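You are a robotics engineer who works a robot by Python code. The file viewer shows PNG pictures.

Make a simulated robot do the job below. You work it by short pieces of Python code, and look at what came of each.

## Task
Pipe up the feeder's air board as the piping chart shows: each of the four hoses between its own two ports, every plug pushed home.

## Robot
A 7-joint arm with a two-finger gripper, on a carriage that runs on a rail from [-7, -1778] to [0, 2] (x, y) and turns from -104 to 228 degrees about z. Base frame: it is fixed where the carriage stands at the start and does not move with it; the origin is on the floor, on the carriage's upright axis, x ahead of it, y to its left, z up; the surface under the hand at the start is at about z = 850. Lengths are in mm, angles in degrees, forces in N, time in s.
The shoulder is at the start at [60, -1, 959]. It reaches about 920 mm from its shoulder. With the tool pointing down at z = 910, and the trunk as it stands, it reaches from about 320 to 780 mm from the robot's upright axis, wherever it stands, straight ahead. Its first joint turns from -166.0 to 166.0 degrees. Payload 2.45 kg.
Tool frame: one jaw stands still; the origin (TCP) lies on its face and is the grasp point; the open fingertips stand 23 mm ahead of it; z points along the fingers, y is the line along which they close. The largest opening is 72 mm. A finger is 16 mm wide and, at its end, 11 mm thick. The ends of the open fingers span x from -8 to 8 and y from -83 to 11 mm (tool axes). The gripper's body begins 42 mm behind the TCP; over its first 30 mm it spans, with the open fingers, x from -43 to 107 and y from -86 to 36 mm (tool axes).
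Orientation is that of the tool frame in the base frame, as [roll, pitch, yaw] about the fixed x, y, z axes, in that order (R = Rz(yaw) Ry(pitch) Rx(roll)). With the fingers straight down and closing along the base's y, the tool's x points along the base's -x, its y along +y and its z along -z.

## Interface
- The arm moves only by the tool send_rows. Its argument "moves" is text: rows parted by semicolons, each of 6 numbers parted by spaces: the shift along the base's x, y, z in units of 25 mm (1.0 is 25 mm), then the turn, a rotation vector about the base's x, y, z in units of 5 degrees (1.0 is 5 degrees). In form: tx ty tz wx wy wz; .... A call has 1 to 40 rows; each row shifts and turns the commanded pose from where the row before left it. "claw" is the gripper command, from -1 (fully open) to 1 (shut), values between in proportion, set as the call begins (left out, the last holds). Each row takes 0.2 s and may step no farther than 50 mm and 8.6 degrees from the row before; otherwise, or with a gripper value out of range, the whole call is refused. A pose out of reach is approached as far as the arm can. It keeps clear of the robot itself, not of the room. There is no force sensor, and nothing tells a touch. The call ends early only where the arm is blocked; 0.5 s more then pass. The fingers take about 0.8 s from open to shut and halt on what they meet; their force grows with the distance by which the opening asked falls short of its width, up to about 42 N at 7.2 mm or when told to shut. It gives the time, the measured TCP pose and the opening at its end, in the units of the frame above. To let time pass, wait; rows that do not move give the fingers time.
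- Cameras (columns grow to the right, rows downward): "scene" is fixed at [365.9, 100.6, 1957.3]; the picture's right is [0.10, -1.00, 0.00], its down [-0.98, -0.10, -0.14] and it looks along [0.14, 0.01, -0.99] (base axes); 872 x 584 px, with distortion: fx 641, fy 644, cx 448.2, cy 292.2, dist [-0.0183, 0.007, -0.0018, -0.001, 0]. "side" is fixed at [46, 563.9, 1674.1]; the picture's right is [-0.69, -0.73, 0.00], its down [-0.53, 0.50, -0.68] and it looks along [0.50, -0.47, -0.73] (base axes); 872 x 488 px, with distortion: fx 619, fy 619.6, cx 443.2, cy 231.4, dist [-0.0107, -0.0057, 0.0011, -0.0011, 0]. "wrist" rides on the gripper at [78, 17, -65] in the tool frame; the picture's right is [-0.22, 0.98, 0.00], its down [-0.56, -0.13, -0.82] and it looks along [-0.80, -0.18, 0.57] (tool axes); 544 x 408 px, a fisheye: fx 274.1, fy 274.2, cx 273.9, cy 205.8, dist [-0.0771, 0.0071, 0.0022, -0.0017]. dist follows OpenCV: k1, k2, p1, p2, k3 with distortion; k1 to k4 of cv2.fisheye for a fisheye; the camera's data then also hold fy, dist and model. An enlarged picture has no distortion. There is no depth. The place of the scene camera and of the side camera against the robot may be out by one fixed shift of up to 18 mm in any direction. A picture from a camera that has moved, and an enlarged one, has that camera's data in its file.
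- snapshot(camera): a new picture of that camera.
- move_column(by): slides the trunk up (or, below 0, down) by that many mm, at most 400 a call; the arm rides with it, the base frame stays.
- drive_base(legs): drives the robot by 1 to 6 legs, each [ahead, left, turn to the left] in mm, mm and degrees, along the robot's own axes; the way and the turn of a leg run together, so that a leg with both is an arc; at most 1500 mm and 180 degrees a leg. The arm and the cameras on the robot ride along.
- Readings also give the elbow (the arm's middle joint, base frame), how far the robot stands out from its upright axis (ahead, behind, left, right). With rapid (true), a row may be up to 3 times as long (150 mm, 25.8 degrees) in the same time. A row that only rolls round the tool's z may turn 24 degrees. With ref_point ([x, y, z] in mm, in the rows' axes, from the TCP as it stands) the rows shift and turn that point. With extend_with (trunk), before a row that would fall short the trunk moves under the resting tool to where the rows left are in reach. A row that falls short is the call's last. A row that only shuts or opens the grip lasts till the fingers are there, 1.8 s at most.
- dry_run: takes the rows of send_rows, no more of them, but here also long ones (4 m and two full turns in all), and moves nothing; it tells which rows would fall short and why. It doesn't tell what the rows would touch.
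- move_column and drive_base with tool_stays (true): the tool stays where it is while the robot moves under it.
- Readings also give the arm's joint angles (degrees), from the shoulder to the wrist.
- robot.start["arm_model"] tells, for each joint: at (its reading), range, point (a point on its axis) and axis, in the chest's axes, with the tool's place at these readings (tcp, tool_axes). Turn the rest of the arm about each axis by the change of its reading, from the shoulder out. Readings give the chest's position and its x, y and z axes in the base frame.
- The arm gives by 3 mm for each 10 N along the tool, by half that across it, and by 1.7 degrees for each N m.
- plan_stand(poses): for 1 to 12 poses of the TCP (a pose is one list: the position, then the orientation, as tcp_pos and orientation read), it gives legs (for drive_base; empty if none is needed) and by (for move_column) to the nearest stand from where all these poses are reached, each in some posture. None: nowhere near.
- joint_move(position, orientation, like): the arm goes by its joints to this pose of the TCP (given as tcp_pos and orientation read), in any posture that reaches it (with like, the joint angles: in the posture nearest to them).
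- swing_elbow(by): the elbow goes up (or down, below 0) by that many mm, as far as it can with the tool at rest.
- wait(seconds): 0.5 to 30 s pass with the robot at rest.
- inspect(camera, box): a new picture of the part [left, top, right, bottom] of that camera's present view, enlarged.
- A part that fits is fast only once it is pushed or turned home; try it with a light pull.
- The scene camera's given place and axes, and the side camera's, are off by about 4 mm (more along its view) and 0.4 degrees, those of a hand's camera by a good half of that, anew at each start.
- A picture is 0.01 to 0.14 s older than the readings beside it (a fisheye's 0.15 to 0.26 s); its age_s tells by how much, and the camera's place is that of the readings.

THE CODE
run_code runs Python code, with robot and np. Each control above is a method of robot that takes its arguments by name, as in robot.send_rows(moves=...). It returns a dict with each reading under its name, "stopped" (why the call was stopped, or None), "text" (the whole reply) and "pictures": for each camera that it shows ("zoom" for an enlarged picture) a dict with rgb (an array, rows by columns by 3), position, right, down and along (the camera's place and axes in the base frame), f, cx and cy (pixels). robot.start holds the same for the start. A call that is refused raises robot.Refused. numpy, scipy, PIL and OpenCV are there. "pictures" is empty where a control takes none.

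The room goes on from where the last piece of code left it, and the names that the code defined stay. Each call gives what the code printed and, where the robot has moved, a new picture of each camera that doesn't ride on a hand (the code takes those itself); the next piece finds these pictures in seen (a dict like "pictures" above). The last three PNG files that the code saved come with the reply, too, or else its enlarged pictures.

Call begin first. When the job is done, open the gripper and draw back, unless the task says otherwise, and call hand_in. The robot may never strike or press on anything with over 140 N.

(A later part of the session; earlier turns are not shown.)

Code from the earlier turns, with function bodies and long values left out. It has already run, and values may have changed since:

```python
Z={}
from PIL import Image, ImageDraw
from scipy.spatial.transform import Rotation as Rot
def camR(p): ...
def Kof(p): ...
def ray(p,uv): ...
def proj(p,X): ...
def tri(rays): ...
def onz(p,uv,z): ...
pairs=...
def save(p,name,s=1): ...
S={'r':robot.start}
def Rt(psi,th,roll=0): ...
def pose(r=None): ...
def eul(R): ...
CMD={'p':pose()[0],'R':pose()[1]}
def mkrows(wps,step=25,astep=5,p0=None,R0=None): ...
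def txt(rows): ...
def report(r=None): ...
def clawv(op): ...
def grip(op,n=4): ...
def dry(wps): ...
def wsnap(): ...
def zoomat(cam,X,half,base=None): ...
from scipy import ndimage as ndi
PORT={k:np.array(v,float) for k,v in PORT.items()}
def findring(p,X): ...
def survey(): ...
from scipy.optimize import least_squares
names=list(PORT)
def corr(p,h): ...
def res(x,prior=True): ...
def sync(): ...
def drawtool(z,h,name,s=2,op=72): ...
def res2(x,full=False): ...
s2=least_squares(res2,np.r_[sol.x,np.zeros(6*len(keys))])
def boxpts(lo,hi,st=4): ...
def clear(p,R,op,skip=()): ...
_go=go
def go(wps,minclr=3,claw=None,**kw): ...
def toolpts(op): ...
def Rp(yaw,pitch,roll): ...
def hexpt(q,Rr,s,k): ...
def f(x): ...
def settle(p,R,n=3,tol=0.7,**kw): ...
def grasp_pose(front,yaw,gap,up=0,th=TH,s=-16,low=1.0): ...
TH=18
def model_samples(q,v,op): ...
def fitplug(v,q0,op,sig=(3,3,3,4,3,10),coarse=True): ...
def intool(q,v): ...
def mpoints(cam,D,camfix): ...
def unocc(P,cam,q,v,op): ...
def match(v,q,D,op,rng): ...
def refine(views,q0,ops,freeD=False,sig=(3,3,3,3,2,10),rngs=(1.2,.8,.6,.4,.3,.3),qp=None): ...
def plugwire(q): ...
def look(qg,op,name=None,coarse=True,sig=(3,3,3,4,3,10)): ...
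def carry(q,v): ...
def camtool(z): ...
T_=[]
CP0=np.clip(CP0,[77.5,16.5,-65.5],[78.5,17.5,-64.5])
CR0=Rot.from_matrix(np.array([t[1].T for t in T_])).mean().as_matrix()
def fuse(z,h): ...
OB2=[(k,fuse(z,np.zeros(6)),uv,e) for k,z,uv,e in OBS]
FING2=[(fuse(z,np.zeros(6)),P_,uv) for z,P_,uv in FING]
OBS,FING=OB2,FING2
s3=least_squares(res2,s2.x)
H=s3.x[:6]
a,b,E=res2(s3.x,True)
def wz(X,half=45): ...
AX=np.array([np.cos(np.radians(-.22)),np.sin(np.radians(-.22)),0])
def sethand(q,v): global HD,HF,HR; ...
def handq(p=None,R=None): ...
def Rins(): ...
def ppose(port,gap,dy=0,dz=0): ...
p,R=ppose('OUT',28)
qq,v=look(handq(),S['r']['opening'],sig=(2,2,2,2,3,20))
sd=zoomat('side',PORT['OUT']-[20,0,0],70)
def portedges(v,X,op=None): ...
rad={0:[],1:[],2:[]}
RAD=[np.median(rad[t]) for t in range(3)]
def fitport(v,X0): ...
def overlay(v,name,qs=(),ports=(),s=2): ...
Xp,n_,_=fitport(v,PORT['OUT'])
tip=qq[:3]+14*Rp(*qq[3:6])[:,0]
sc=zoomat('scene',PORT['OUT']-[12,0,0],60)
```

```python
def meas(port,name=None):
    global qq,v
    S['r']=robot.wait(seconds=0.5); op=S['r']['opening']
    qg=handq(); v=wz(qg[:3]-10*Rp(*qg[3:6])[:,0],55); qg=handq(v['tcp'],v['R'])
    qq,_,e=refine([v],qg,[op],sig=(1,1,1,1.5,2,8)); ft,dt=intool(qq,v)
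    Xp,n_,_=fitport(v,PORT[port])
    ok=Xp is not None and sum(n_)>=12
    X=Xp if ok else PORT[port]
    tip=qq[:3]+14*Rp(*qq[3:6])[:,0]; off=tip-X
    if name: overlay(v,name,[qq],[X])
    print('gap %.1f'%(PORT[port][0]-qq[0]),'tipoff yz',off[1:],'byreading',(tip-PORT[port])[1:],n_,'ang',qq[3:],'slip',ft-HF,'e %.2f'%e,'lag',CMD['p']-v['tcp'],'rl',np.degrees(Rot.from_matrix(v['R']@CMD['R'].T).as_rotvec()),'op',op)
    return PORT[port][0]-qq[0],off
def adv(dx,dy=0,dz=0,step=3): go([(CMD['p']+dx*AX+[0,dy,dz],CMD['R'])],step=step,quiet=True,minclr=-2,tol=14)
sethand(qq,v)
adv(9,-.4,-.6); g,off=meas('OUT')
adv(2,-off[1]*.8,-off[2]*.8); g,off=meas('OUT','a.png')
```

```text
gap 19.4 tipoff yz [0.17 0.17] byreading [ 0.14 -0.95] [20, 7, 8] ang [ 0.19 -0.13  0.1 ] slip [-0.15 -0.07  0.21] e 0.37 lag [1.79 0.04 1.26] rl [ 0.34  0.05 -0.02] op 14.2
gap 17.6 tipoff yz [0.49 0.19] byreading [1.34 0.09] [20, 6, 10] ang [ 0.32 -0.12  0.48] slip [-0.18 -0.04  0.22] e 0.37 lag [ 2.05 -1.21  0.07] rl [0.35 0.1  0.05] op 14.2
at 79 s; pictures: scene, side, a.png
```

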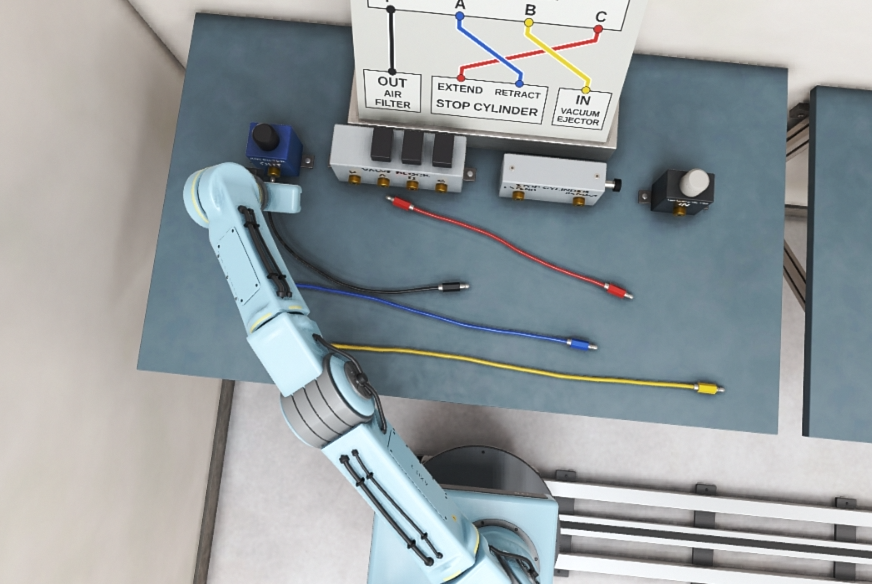

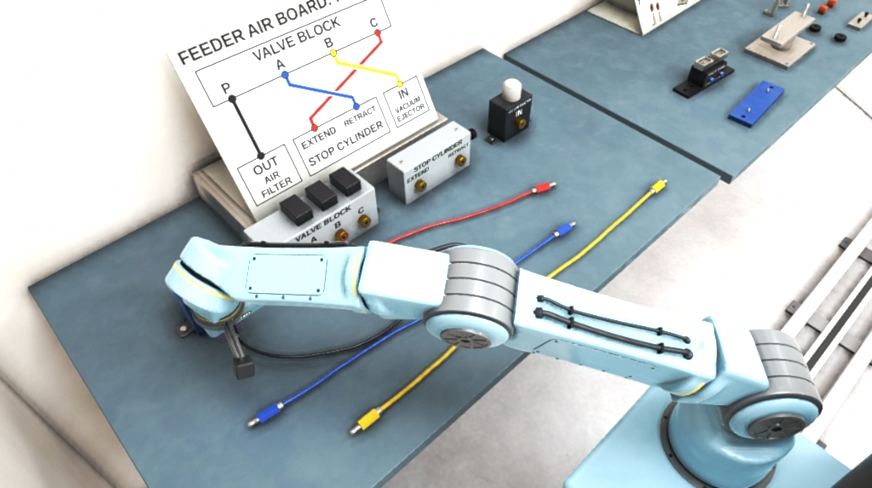

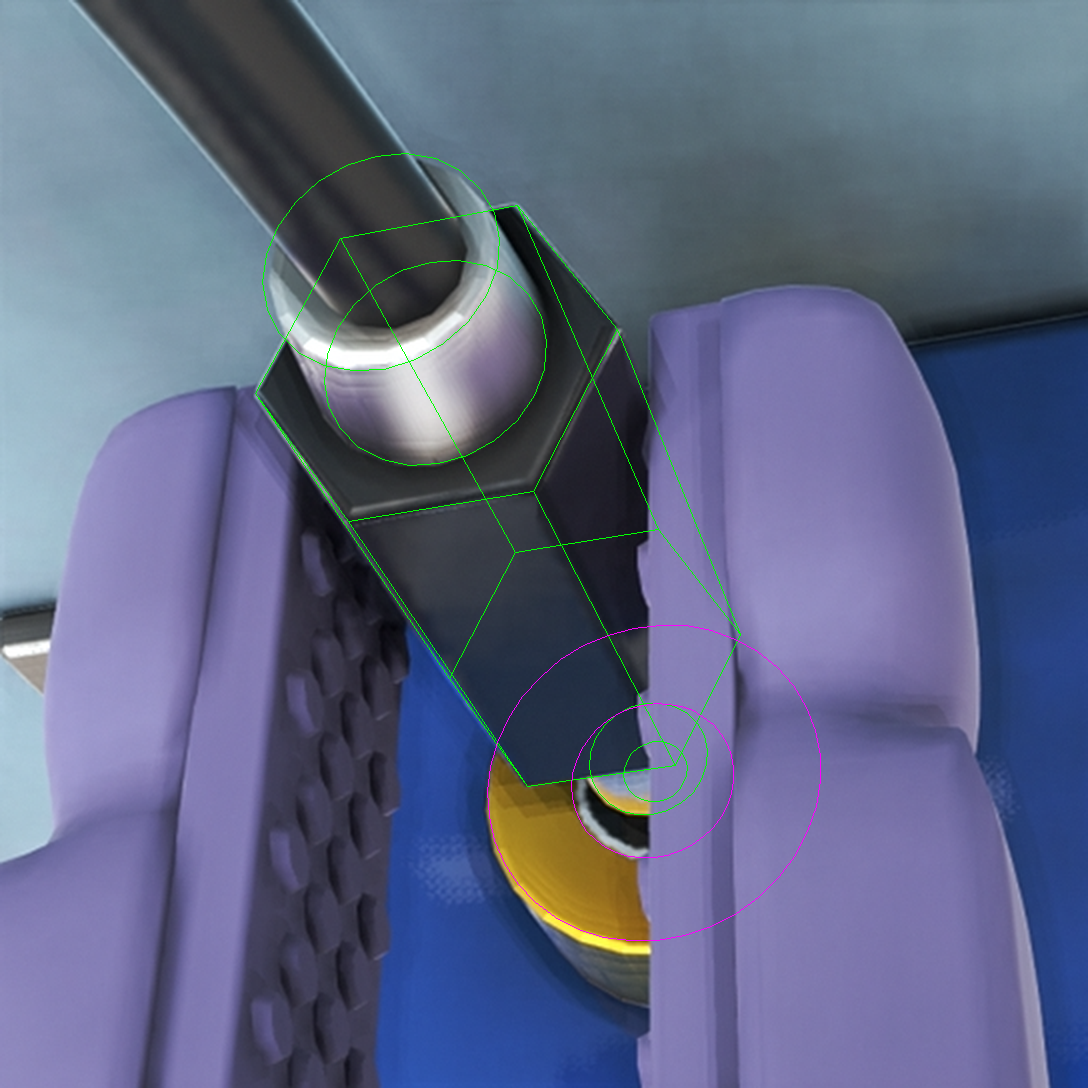

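```python
adv(4,-.4,-.1); g,off=meas('OUT')
for i in range(3):
    if (CMD['p']-v['tcp'])[0]>5: break
    adv(4); g,off=meas('OUT','a.png')
sc=zoomat('scene',PORT['OUT']-[12,0,0],60); save(sc,'b.png')
```

```text
gap 14.3 tipoff yz [ 0.44 -0.07] byreading [-0.45 -0.97] [19, 5, 11] ang [ 0.13 -0.09  0.42] slip [-0.16 -0.14  0.21] e 0.39 lag [ 2.78 -0.01  1.06] rl [0.3  0.05 0.04] op 14.2
gap 10.2 tipoff yz [ 0.08 -0.38] byreading [-0.18 -0.38] [13, 4, 8] ang [ 0.05 -0.36 -0.01] slip [-0.14 -0.1   0.22] e 0.36 lag [ 2.52 -0.4   0.34] rl [ 0.14  0.23 -0.16] op 14.2
gap 7.4 tipoff yz [-0.35  0.05] byreading [ 0.4  -0.57] [8, 0, 16] ang [ 0.17 -0.12 -0.14] slip [-0.16 -0.01  0.04] e 0.41 lag [ 3.74 -0.88  0.76] rl [ 0.11  0.26 -0.19] op 14.2
gap 4.8 tipoff yz [-0.28 -0.14] byreading [ 1.13 -0.41] [7, 0, 16] ang [ 0.18 -0.57  1.7 ] slip [ 0.11  0.1  -0.09] e 0.46 lag [ 4.71 -1.6   0.43] rl [ 0.09  0.53 -0.36] op 14.2
at 84 s; pictures: scene, side, a.png, b.png
```

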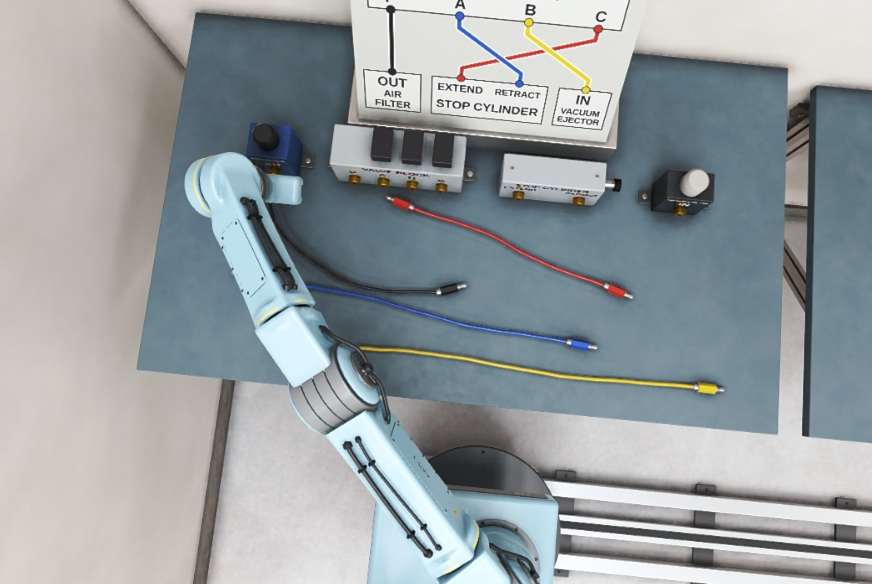

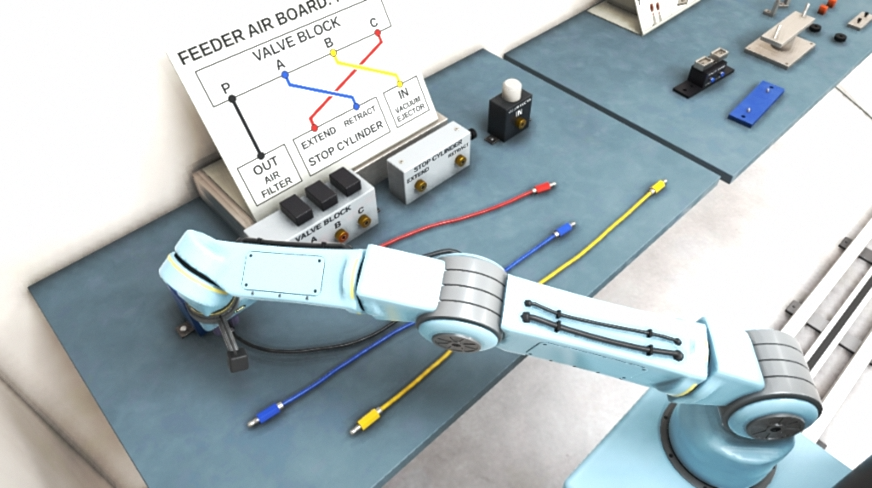

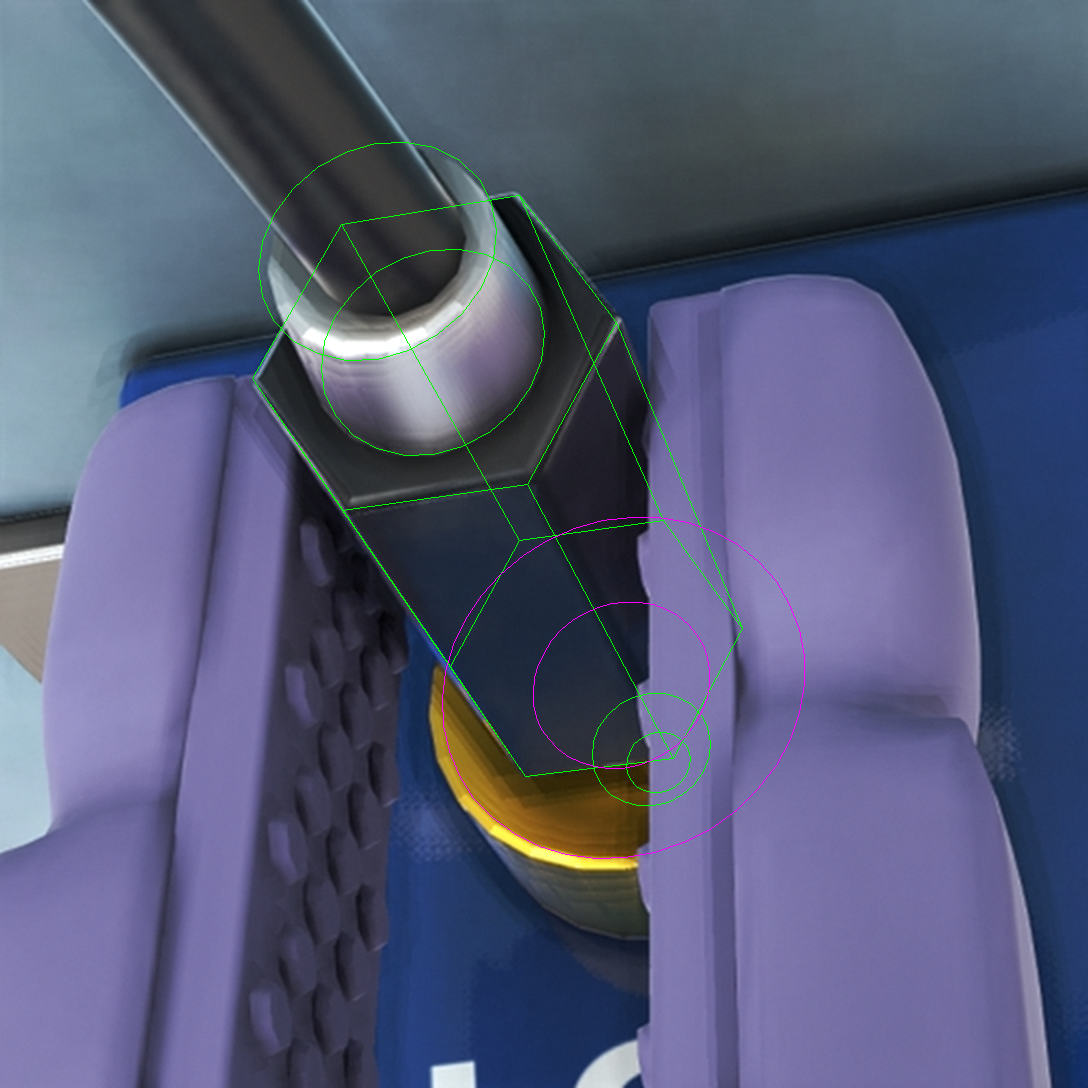

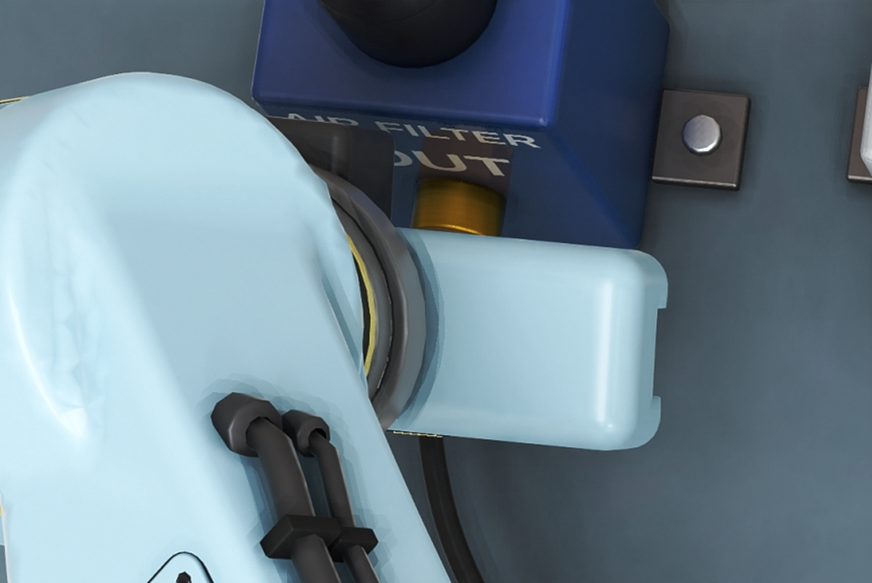

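```python
for i in range(5):
    adv(2); g,off=meas('OUT','a.png')
    if (CMD['p']-v['tcp'])[0]>8: break
sc=zoomat('scene',PORT['OUT']-[12,0,0],60); save(sc,'b.png')
```

```text
gap 3.4 tipoff yz [-0.58 -0.46] byreading [ 1.39 -0.72] [4, 0, 17] ang [-0.14 -0.73  1.69] slip [ 0.02  0.05 -0.05] e 0.38 lag [ 5.28 -2.08  0.59] rl [ 0.1   0.79 -0.58] op 14.2
gap 2.7 tipoff yz [ 0.1  -0.54] byreading [ 1.01 -0.82] [0, 11, 8] ang [-0.21 -0.97  1.15] slip [-0.2  -0.04  0.22] e 0.36 lag [ 6.8  -1.81  0.36] rl [ 0.1   1.   -0.56] op 14.2
gap -0.4 tipoff yz [-0.76 -0.39] byreading [-0.09 -0.54] [0, 0, 15] ang [-0.66 -0.81  0.6 ] slip [-0.05 -0.3   0.12] e 0.41 lag [ 5.66 -1.03  0.29] rl [ 0.14  0.66 -0.44] op 14.2
gap -0.4 tipoff yz [0.4  1.45] byreading [0.75 0.6 ] [0, 0, 19] ang [0.22 0.98 0.56] slip [-0.44  0.29 -0.88] e 0.44 lag [ 7.64 -1.19  0.53] rl [ 0.08  1.03 -0.72] op 14.2
Traceback (most recent call last):
  File "code29", line 3, in <module>
    adv(2); g,off=meas('OUT','a.png')
    ~~~^^^
  File "code27", line 14, in adv
    def adv(dx,dy=0,dz=0,step=3): go([(CMD['p']+dx*AX+[0,dy,dz],CMD['R'])],step=step,quiet=True,minclr=-2,tol=14)
                                  ~~^^^^^^^^^^^^^^^^^^^^^^^^^^^^^^^^^^^^^^^^^^^^^^^^^^^^^^^^^^^^^^^^^^^^^^^^^^^^^
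  File "code13", line 33, in go
    if worst[0]<min(minclr,c0-0.2): raise RuntimeError('clearance %s'%(worst,))
                                    ^^^^^^^^^^^^^^^^^^^^^^^^^^^^^^^^^^^^^^^^^^^
RuntimeError: clearance (-2.6, 'fm', 'pOUT')
at 88 s; pictures: scene, side, a.png
```

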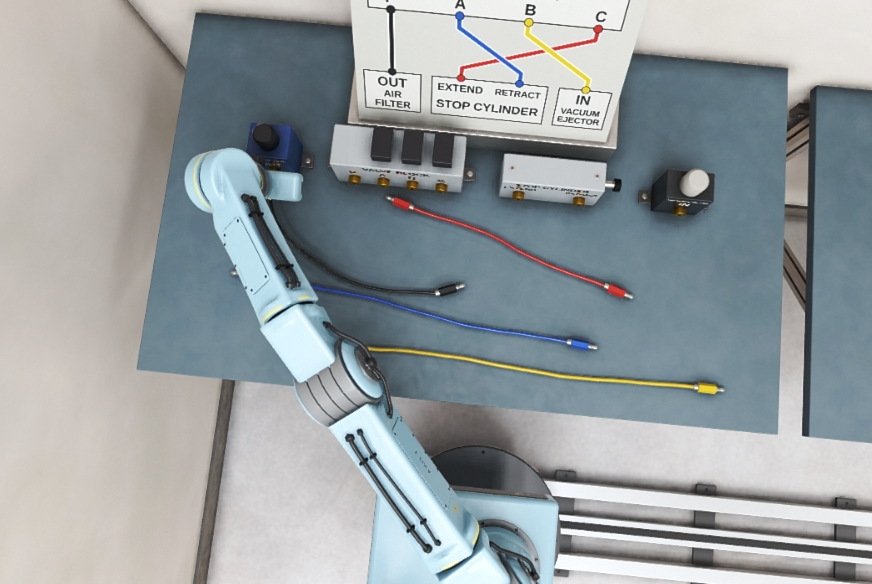

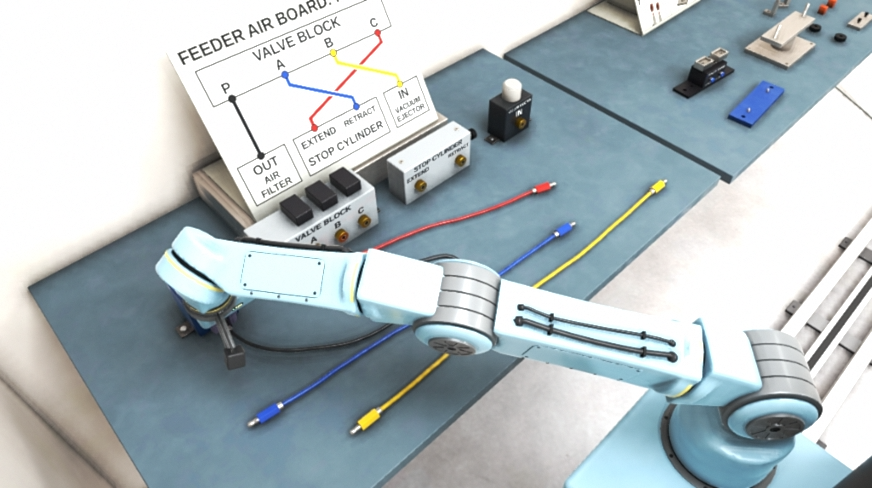

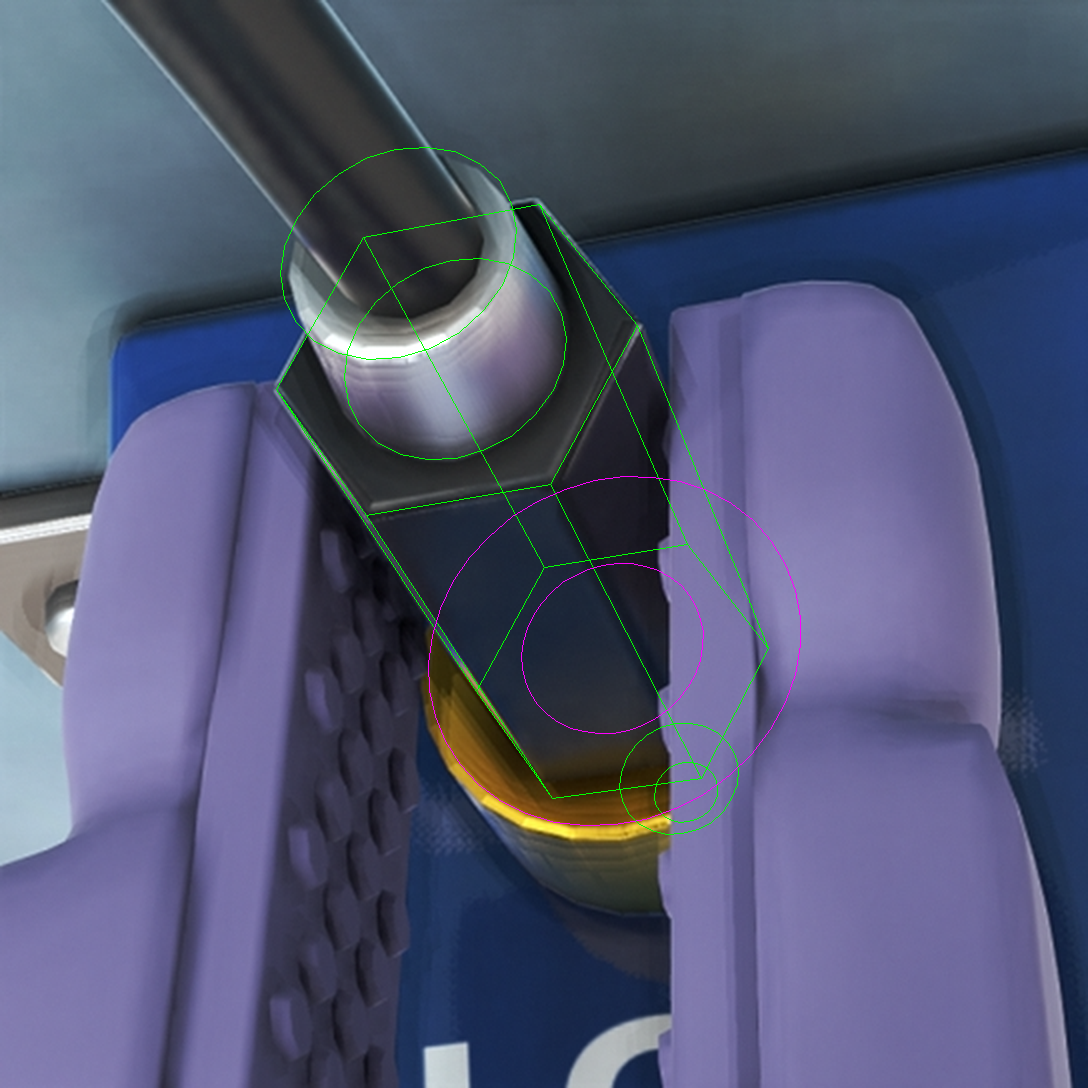

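```python
def adv(dx,dy=0,dz=0,step=3): _go([(CMD['p']+dx*AX+[0,dy,dz],CMD['R'])],step=step,quiet=True,tol=14)
adv(-6); g,off=meas('OUT')
adv(-2); g,off=meas('OUT')
adv(-1.5); g,off=meas('OUT','a.png')
```

```text
gap -1.0 tipoff yz [0.69 1.62] byreading [0.44 0.66] [0, 4, 16] ang [0.99 1.96 1.23] slip [-0.4   0.46 -1.15] e 0.47 lag [ 1.13 -0.21  1.16] rl [ 0.23  0.42 -0.11] op 14.2
gap -0.5 tipoff yz [0.27 1.65] byreading [0.45 1.15] [0, 0, 18] ang [1.16 2.35 1.44] slip [-0.41  0.46 -1.16] e 0.47 lag [-0.18 -0.1   0.93] rl [0.26 0.02 0.06] op 14.2
gap -0.4 tipoff yz [0.64 1.91] byreading [1.18 1.6 ] [0, 0, 17] ang [1.48 2.54 1.2 ] slip [-0.4   0.5  -1.18] e 0.48 lag [-1.49 -0.58  0.63] rl [ 0.29 -0.18  0.34] op 14.2
at 91 s; pictures: scene, side, a.png
```

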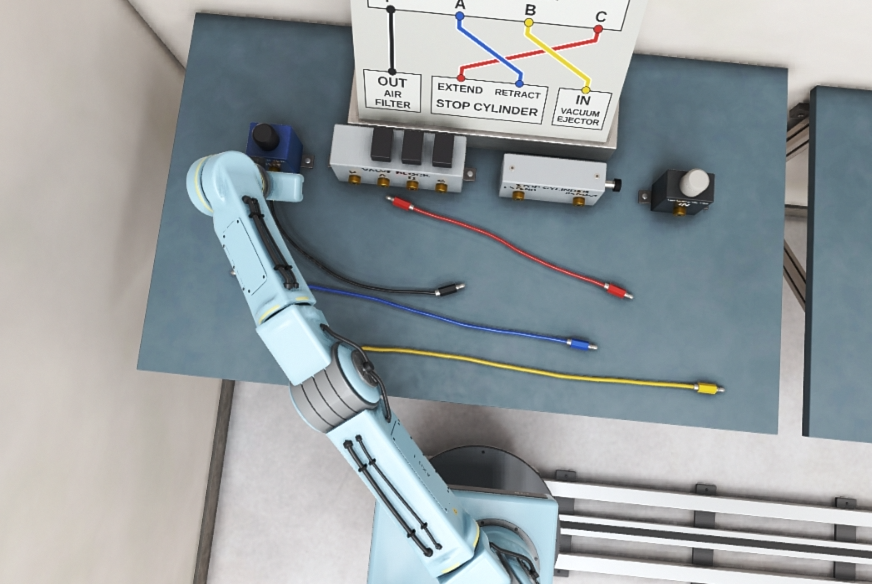

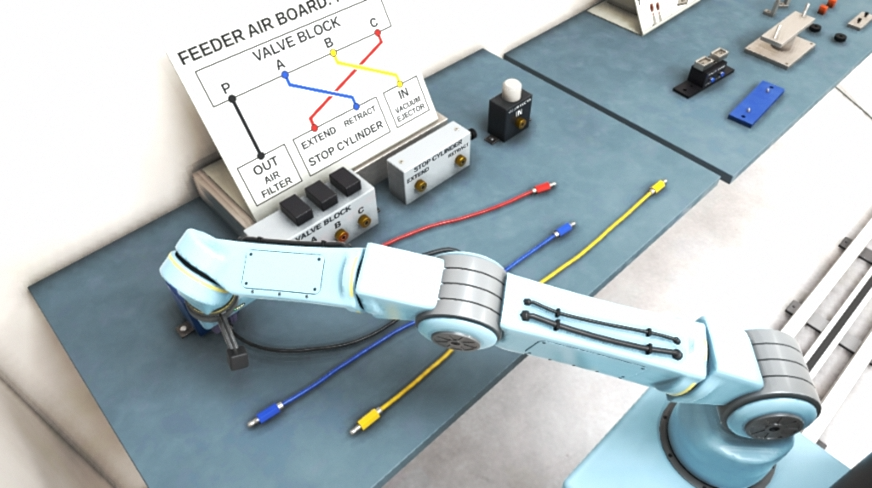

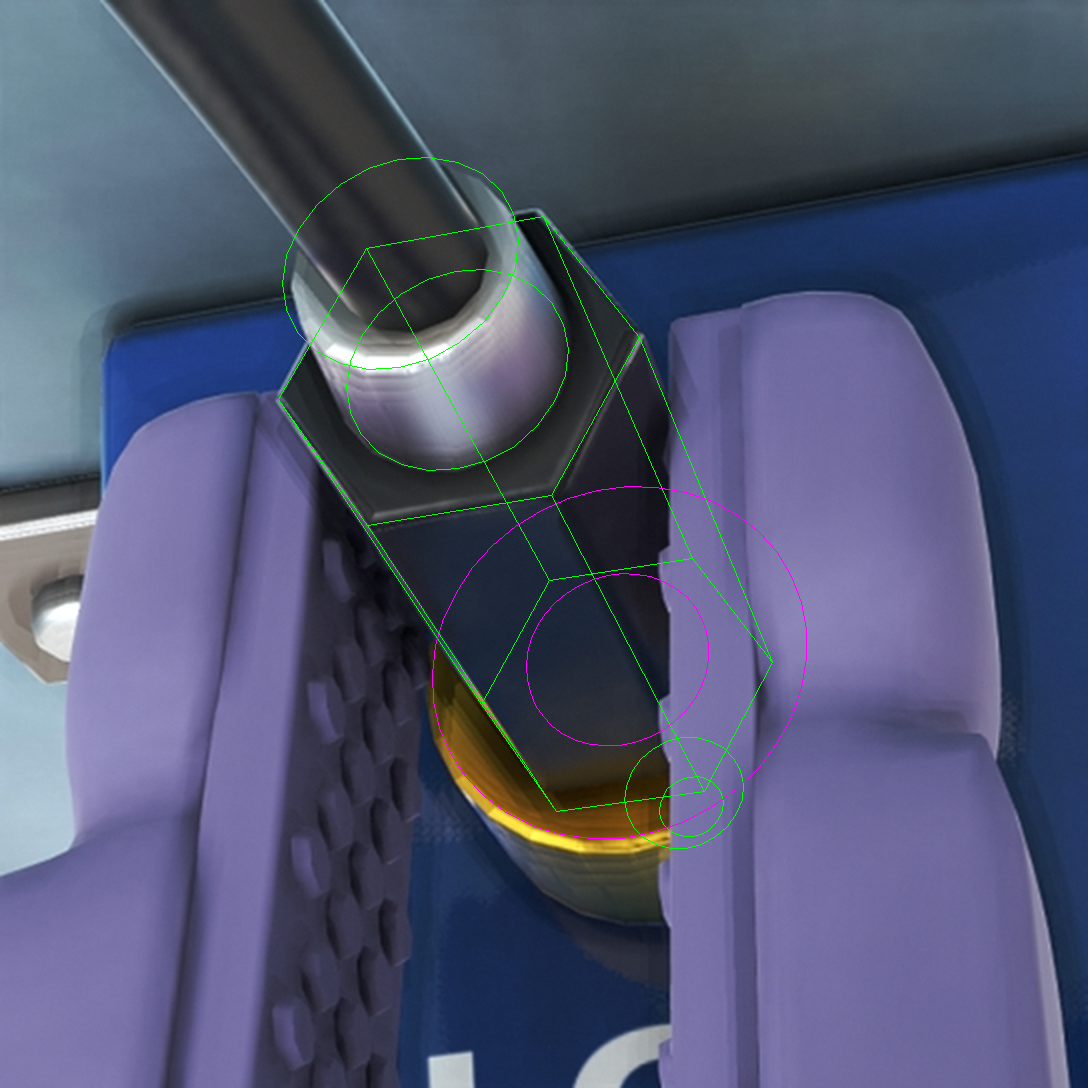

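```python
def release():
    adv(2.5); grip(28,4)
    _go([(CMD['p']+[0,4,0],CMD['R'])],quiet=True)
    _go([(CMD['p']+[-16,0,50],CMD['R'])],step=10)
release()
go([((590,380,990),Rt(0,TH))])
save(zoomat('scene',PORT['OUT']-[12,0,0],60),'a.png')
save(wz(PORT['OUT']-[12,0,0],50),'b.png',2)
```

```text
t 92.6 tcp [669.5 447.8 906.1] err [-2.33  2.37  0.42] rerr [ 0.2  -0.05  0.05] open 28.6 j [-42.9, 66.8, -16.4, 31.6, -18.4, 80.9, 13.7] stop None
t 94.7 tcp [653.6 449.4 953.4] err [-2.23 -0.03 -2.28] rerr [ 0.29 -0.05 -0.02] open 28.6 j [-44.3, 62.3, -17.1, 33.2, -19.9, 84.8, 12.4] stop None
t 96.2 tcp [588.4 380.6 989.9] err [-1.6  0.6 -0.1] rerr [ 0.19 -0.2   0.06] open 28.6 j [-48.2, 41.0, -17.2, 71.3, -16.2, 63.3, 18.9] stop None
at 96 s; pictures: scene, side, a.png, b.png
```

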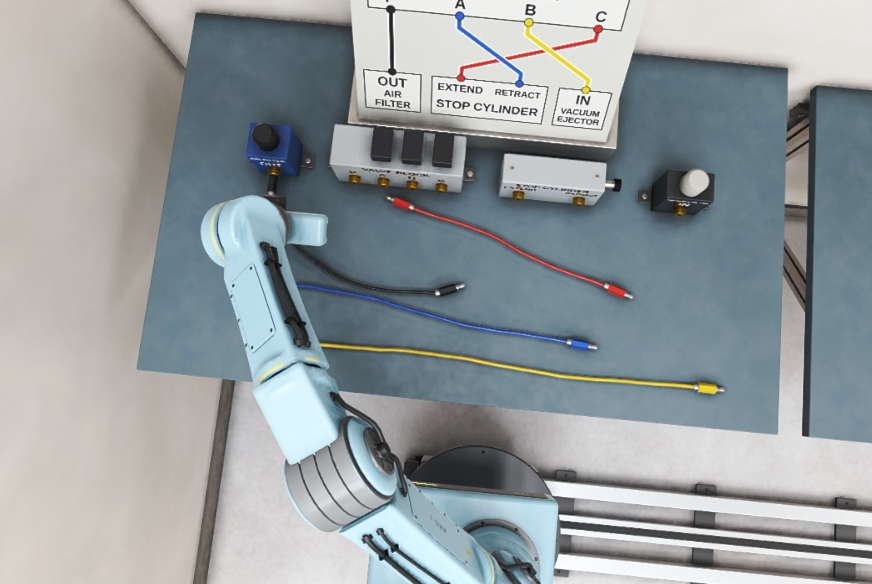

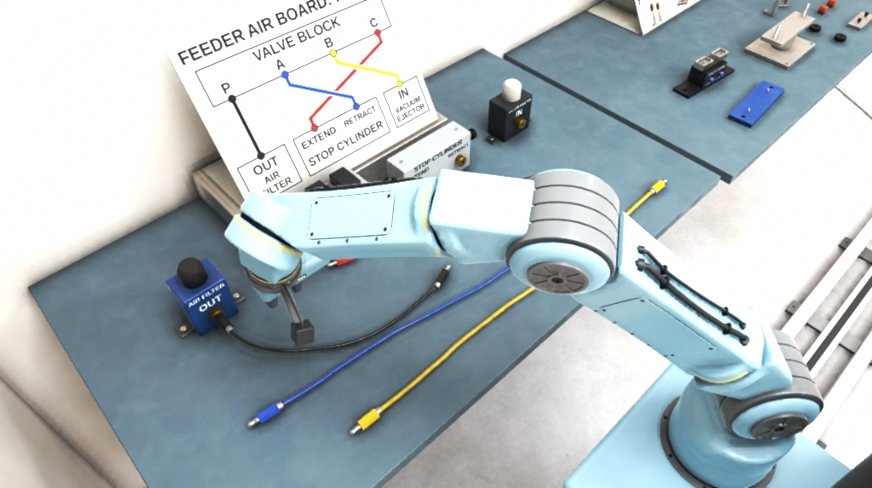

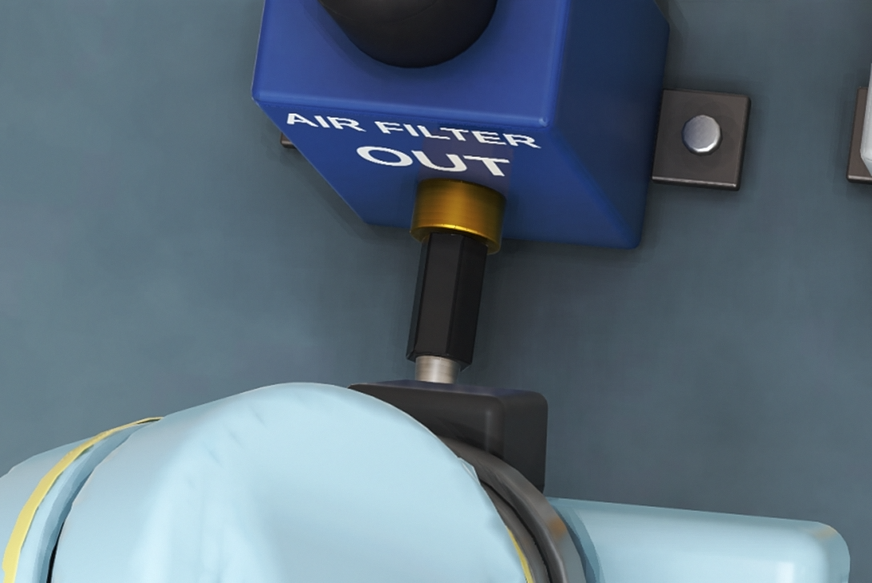

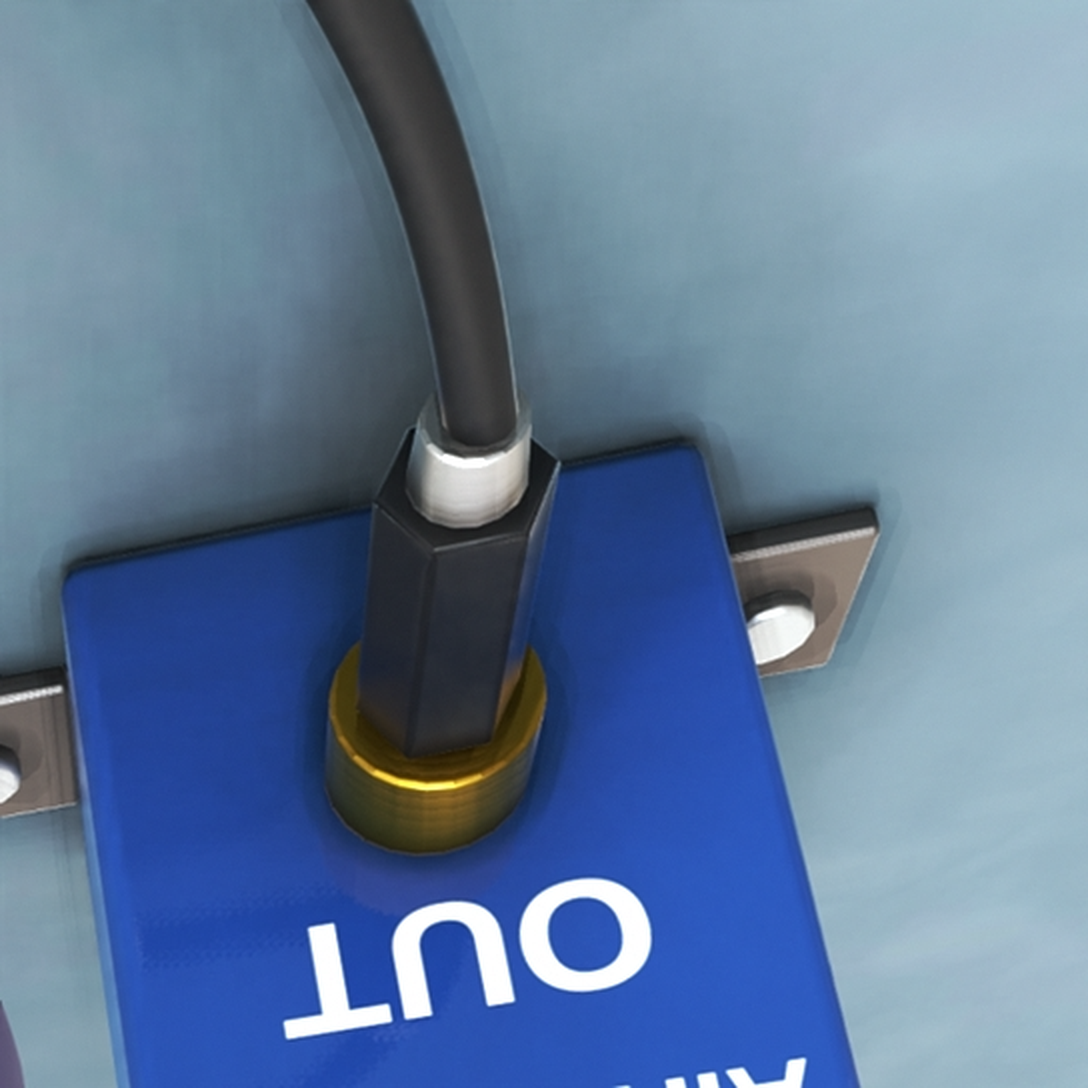

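```python
dl=np.array([PORT[k]-onz(Z[pairs[k][0][0]],pairs[k][0][1],PORT[k][2]) for k in names]); print(dl); SO=dl.mean(0)
SC=robot.start['pictures']['scene']
def from_scene(tip,rear,cam=None):
    cam=cam or SC
    a=onz(cam,tip,857)+SO; b=onz(cam,rear,857)+SO; d=(a-b)/np.linalg.norm(a-b); c=(a+b)/2
    return np.r_[c+10.5*d,np.degrees(np.arctan2(d[1],d[0])),0,0]
def hover(q0,via=()):
    global qq,v
    p,R=grasp_pose(q0[:3],q0[3],4,th=TH)
    go(list(via)+[(p+[0,0,70],R)],quiet=True); go([(p+[0,0,22],R)],step=12)
    qq,v=look(q0,S['r']['opening'],'a.png',sig=(4,4,1.5,6,2,20))
q0=from_scene((466,286),(435,293)); print(q0)
hover(q0,[((560,250,990),Rt(-40,TH))])
```

```text
[[-1.54  1.02  0.  ]
 [-1.13  2.49  0.  ]
 [-1.35  2.5   0.  ]
 [-1.1   3.    0.  ]
 [-1.27  3.31  0.  ]
 [-2.01  3.74  0.  ]
 [-2.13  4.4   0.  ]
 [-2.98  6.16  0.  ]]
[532.16 105.99 857.   -71.63   0.     0.  ]
t 100.8 tcp [533.6 130.9 895.1] err [-3.12  0.25 -2.25] rerr [ 0.12 -0.36  0.16] open 28.6 j [-50.6, 38.0, -40.7, 106.1, -4.5, 49.7, 69.0] stop None
q [533.06 107.25 856.73 -68.25  -0.01   3.69] score 0.57 e 0.48 centre_t [ 4.53 -9.57 39.95] dir_t [-0.95, 0.058, 0.308] axis above corner -15.06
at 101 s; pictures: scene, side, a.png
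```

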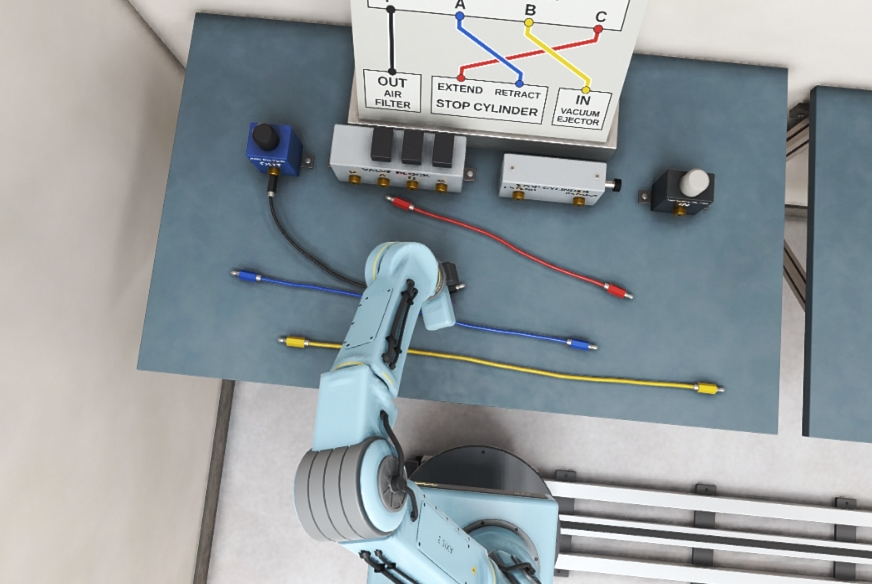

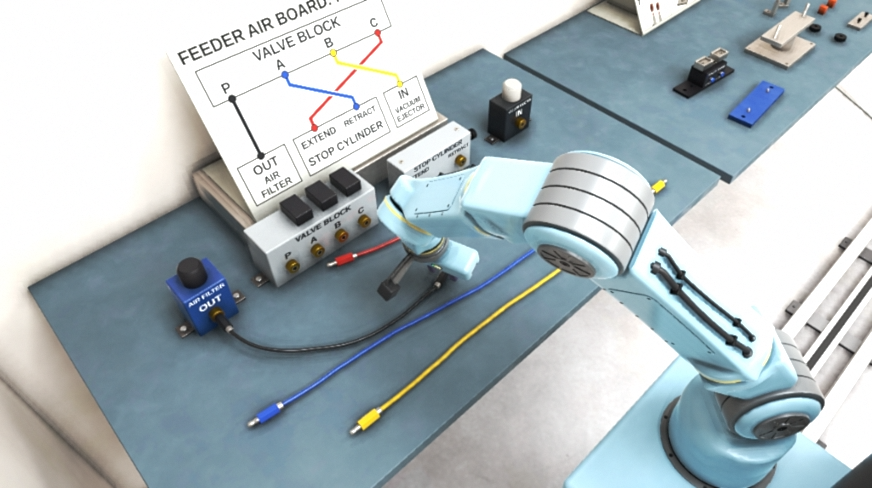

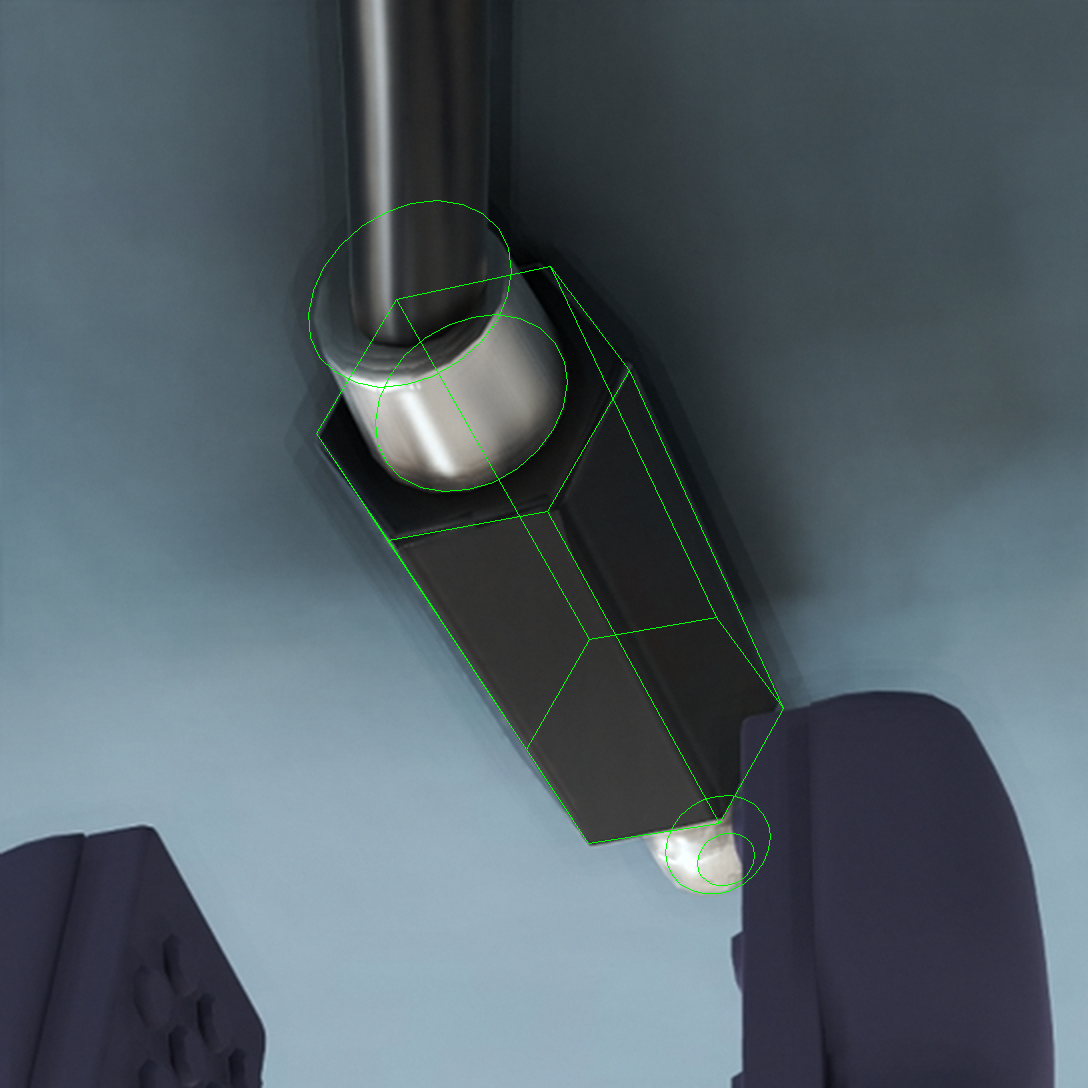

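```python
def servo_to(ct,yawfix=True):
    # shift the commanded pose so that the plug's centre comes to ct (tool frame)
    c=qq[:3]-15*Rp(*qq[3:6])[:,0]
    Rn=Rt(qq[3],TH) if yawfix else v['R']
    pn=c-Rn@np.array(ct); dR=Rn@v['R'].T
    return CMD['p']+pn-v['tcp'],dR@CMD['R']
def lower():
    global qq,v
    op=S['r']['opening']; up=np.array([-np.sin(np.radians(TH)),0,-np.cos(np.radians(TH))])
    qq[2]=857
    p,R=servo_to(np.array([-1.5,-12.5,20.1])-7*up); go([(np.r_[p[:2],CMD['p'][2]],R),(p,R)],step=6,minclr=-2,quiet=True)
    qq,v=look(qq,op,sig=(2,2,1.5,4,1,12))
    p,R=servo_to([-1.5,-10.5,20.3]); go([(p,R)],step=4,minclr=-2,quiet=True)
    qq,v=look(qq,op,'a.png',sig=(2,2,1.5,4,1,12)); report()
def close_lift(h=30):
    global qq,v
    p,R=servo_to([-1.5,-8.6,20.1],False); p[2]=max(p[2],CMD['p'][2]-1.5); go([(p,R)],minclr=-2,quiet=True)
    grip(19,2); grip(0,5)
    v0=wz(qq[:3]); g=qq.copy(); ft,dt=intool(g,v0); ft[1]=-7.6; g[:3]=v0['R']@ft+v0['tcp']; g[3]=np.degrees(np.arctan2(-v0['R'][1,0],-v0['R'][0,0]))
    go([(CMD['p']+[0,0,h],CMD['R'])],step=8,minclr=-2,quiet=True)
    qq,v=look(carry(g,v0),S['r']['opening'],'b.png',sig=(2,1,2,1.5,3,20)); sethand(qq,v)
lower()
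```

```text
q [533.26 107.37 857.1  -68.59  -0.24  -0.16] score 0.60 e 0.41 centre_t [  0.92 -13.56  27.52] dir_t [-0.948, -0.001, 0.318] axis above corner -2.07
q [533.62 107.2  856.21 -68.83  -0.23   0.83] score 0.57 e 0.40 centre_t [-0.37 -9.82 20.63] dir_t [-0.95, -0.006, 0.312] axis above corner 4.83
t 104.4 tcp [534.7 130.2 875.9] err [-1.45 -0.38 -0.44] rerr [-0.1  -0.34 -0.13] open 28.6 j [-49.5, 39.2, -38.9, 107.7, -3.0, 45.1, 67.8] stop None
at 104 s; pictures: scene, side, a.png
```

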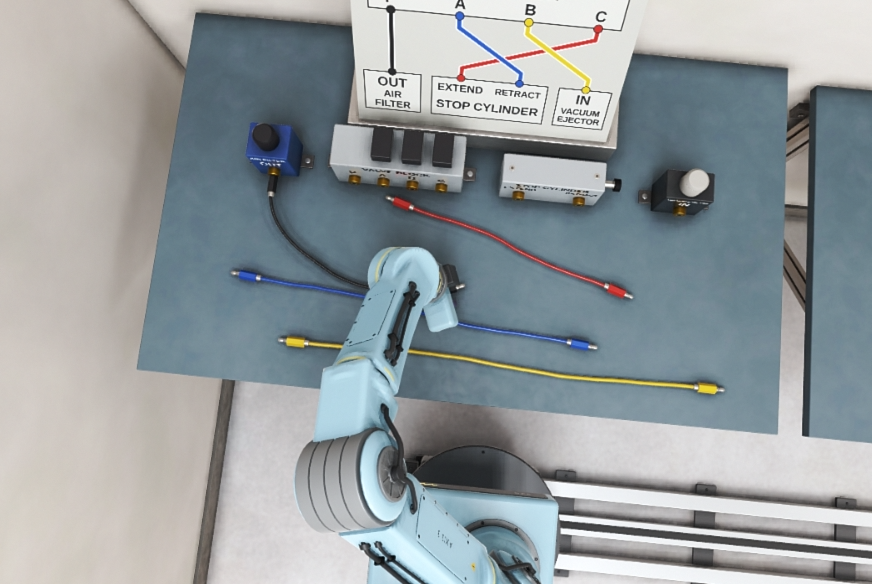

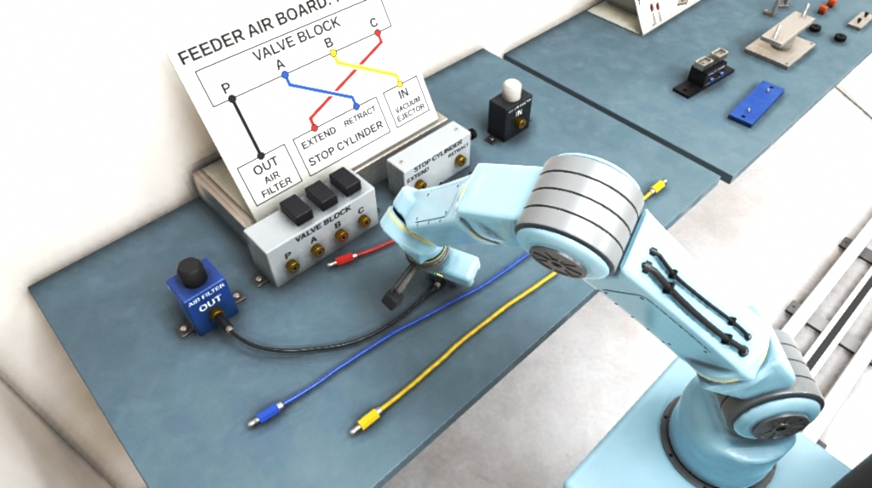

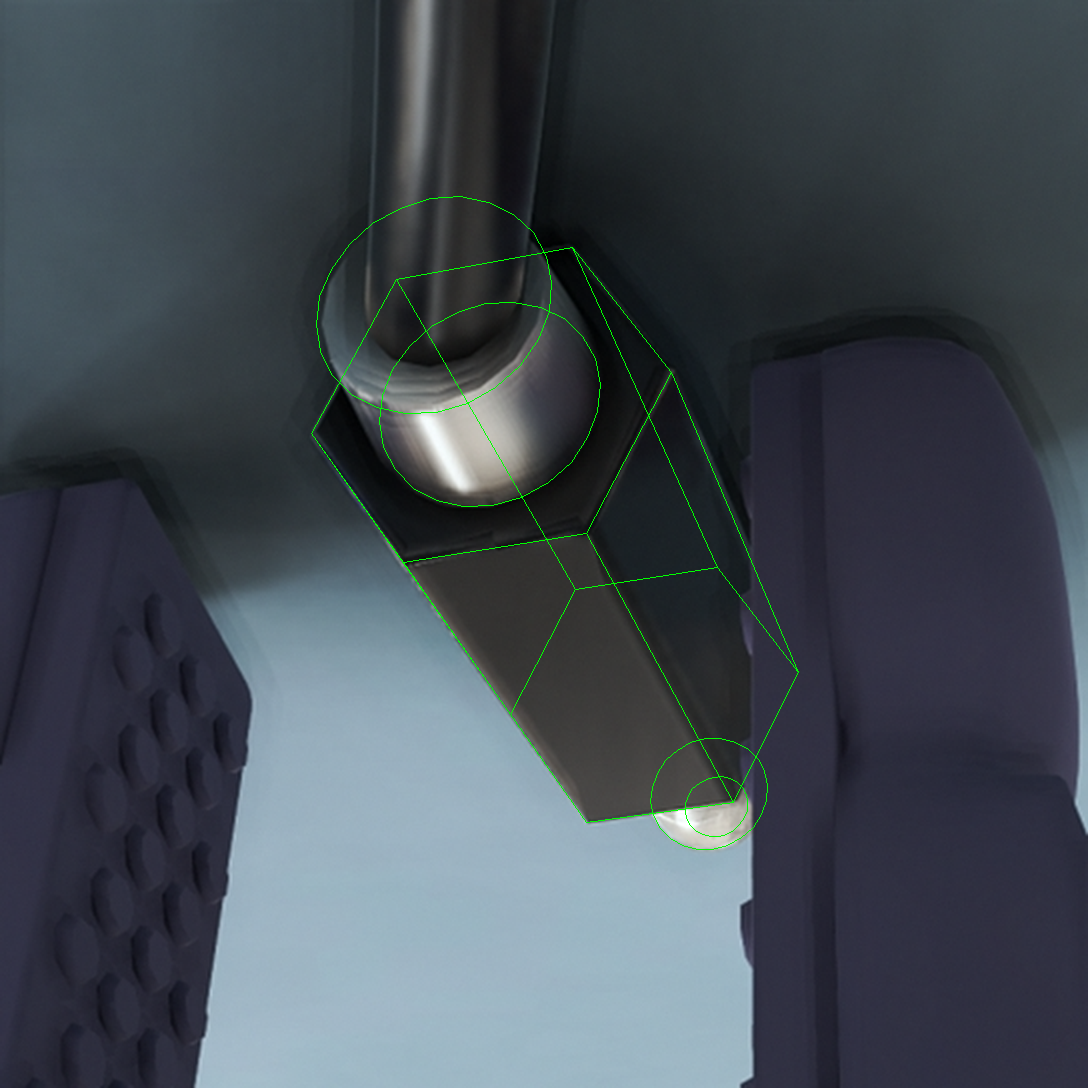

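```python
close_lift(35)
def approach(port,via):
    global qq,v
    p,R=ppose(port,28)
    go(list(via)+[(p-[22,0,-2],R),(p,R)],step=10,astep=3); settle(p,R,n=2)
    qq,v=look(handq(),S['r']['opening'],sig=(2,1,2,1.5,3,20)); sethand(qq,v)
    return meas(port,'a.png')
g,off=approach('P',[((570,200,915),Rt(-42,TH)),((605,275,912),Rt(-14,TH))])
```

```text
t 105.6 tcp [532.9 130.9 875.5] err [-1.78 -0.09  0.03] rerr [-0.13 -0.25 -0.16] open 19.3 j [-49.6, 39.0, -38.9, 108.0, -3.0, 44.8, 68.0] stop None
t 107.2 tcp [533.  130.9 875. ] err [-1.68 -0.09 -0.47] rerr [-0.13 -0.25 -0.16] open 14.4 j [-49.6, 39.1, -38.9, 108.0, -2.9, 44.8, 68.0] stop None
q [533.07 108.65 891.88 -68.69  -0.4    0.04] score 0.64 e 0.37 centre_t [-0.52 -7.67 19.29] dir_t [-0.949, -0.004, 0.315] axis above corner 6.16
t 114.9 tcp [641.6 307.  904.1] err [-1.3   0.67 -0.15] rerr [ 0.29  0.09 -0.19] open 14.4 j [-37.4, 45.6, -12.4, 77.5, -12.6, 48.3, 17.5] stop None
settled [642.7 305.8 905.6] err [-0.2  -0.53  1.35] [-0.19  0.09 -0.04] open 14.4
q [664.7  297.9  887.52  -0.42   0.19   0.03] score 0.66 e 0.38 centre_t [-0.95 -7.73 19.71] dir_t [-0.95, -0.004, 0.311] axis above corner 5.94
gap 27.6 tipoff yz [-0.48  1.3 ] byreading [-0.72  1.27] [13, 9, 4] ang [-0.44  0.17 -0.06] slip [-0.09 -0.08  0.17] e 0.37 lag [ 0.85 -1.68  0.79] rl [-0.13  0.18 -0.21] op 14.4
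at 117 s; pictures: scene, side, b.png, a.png
```

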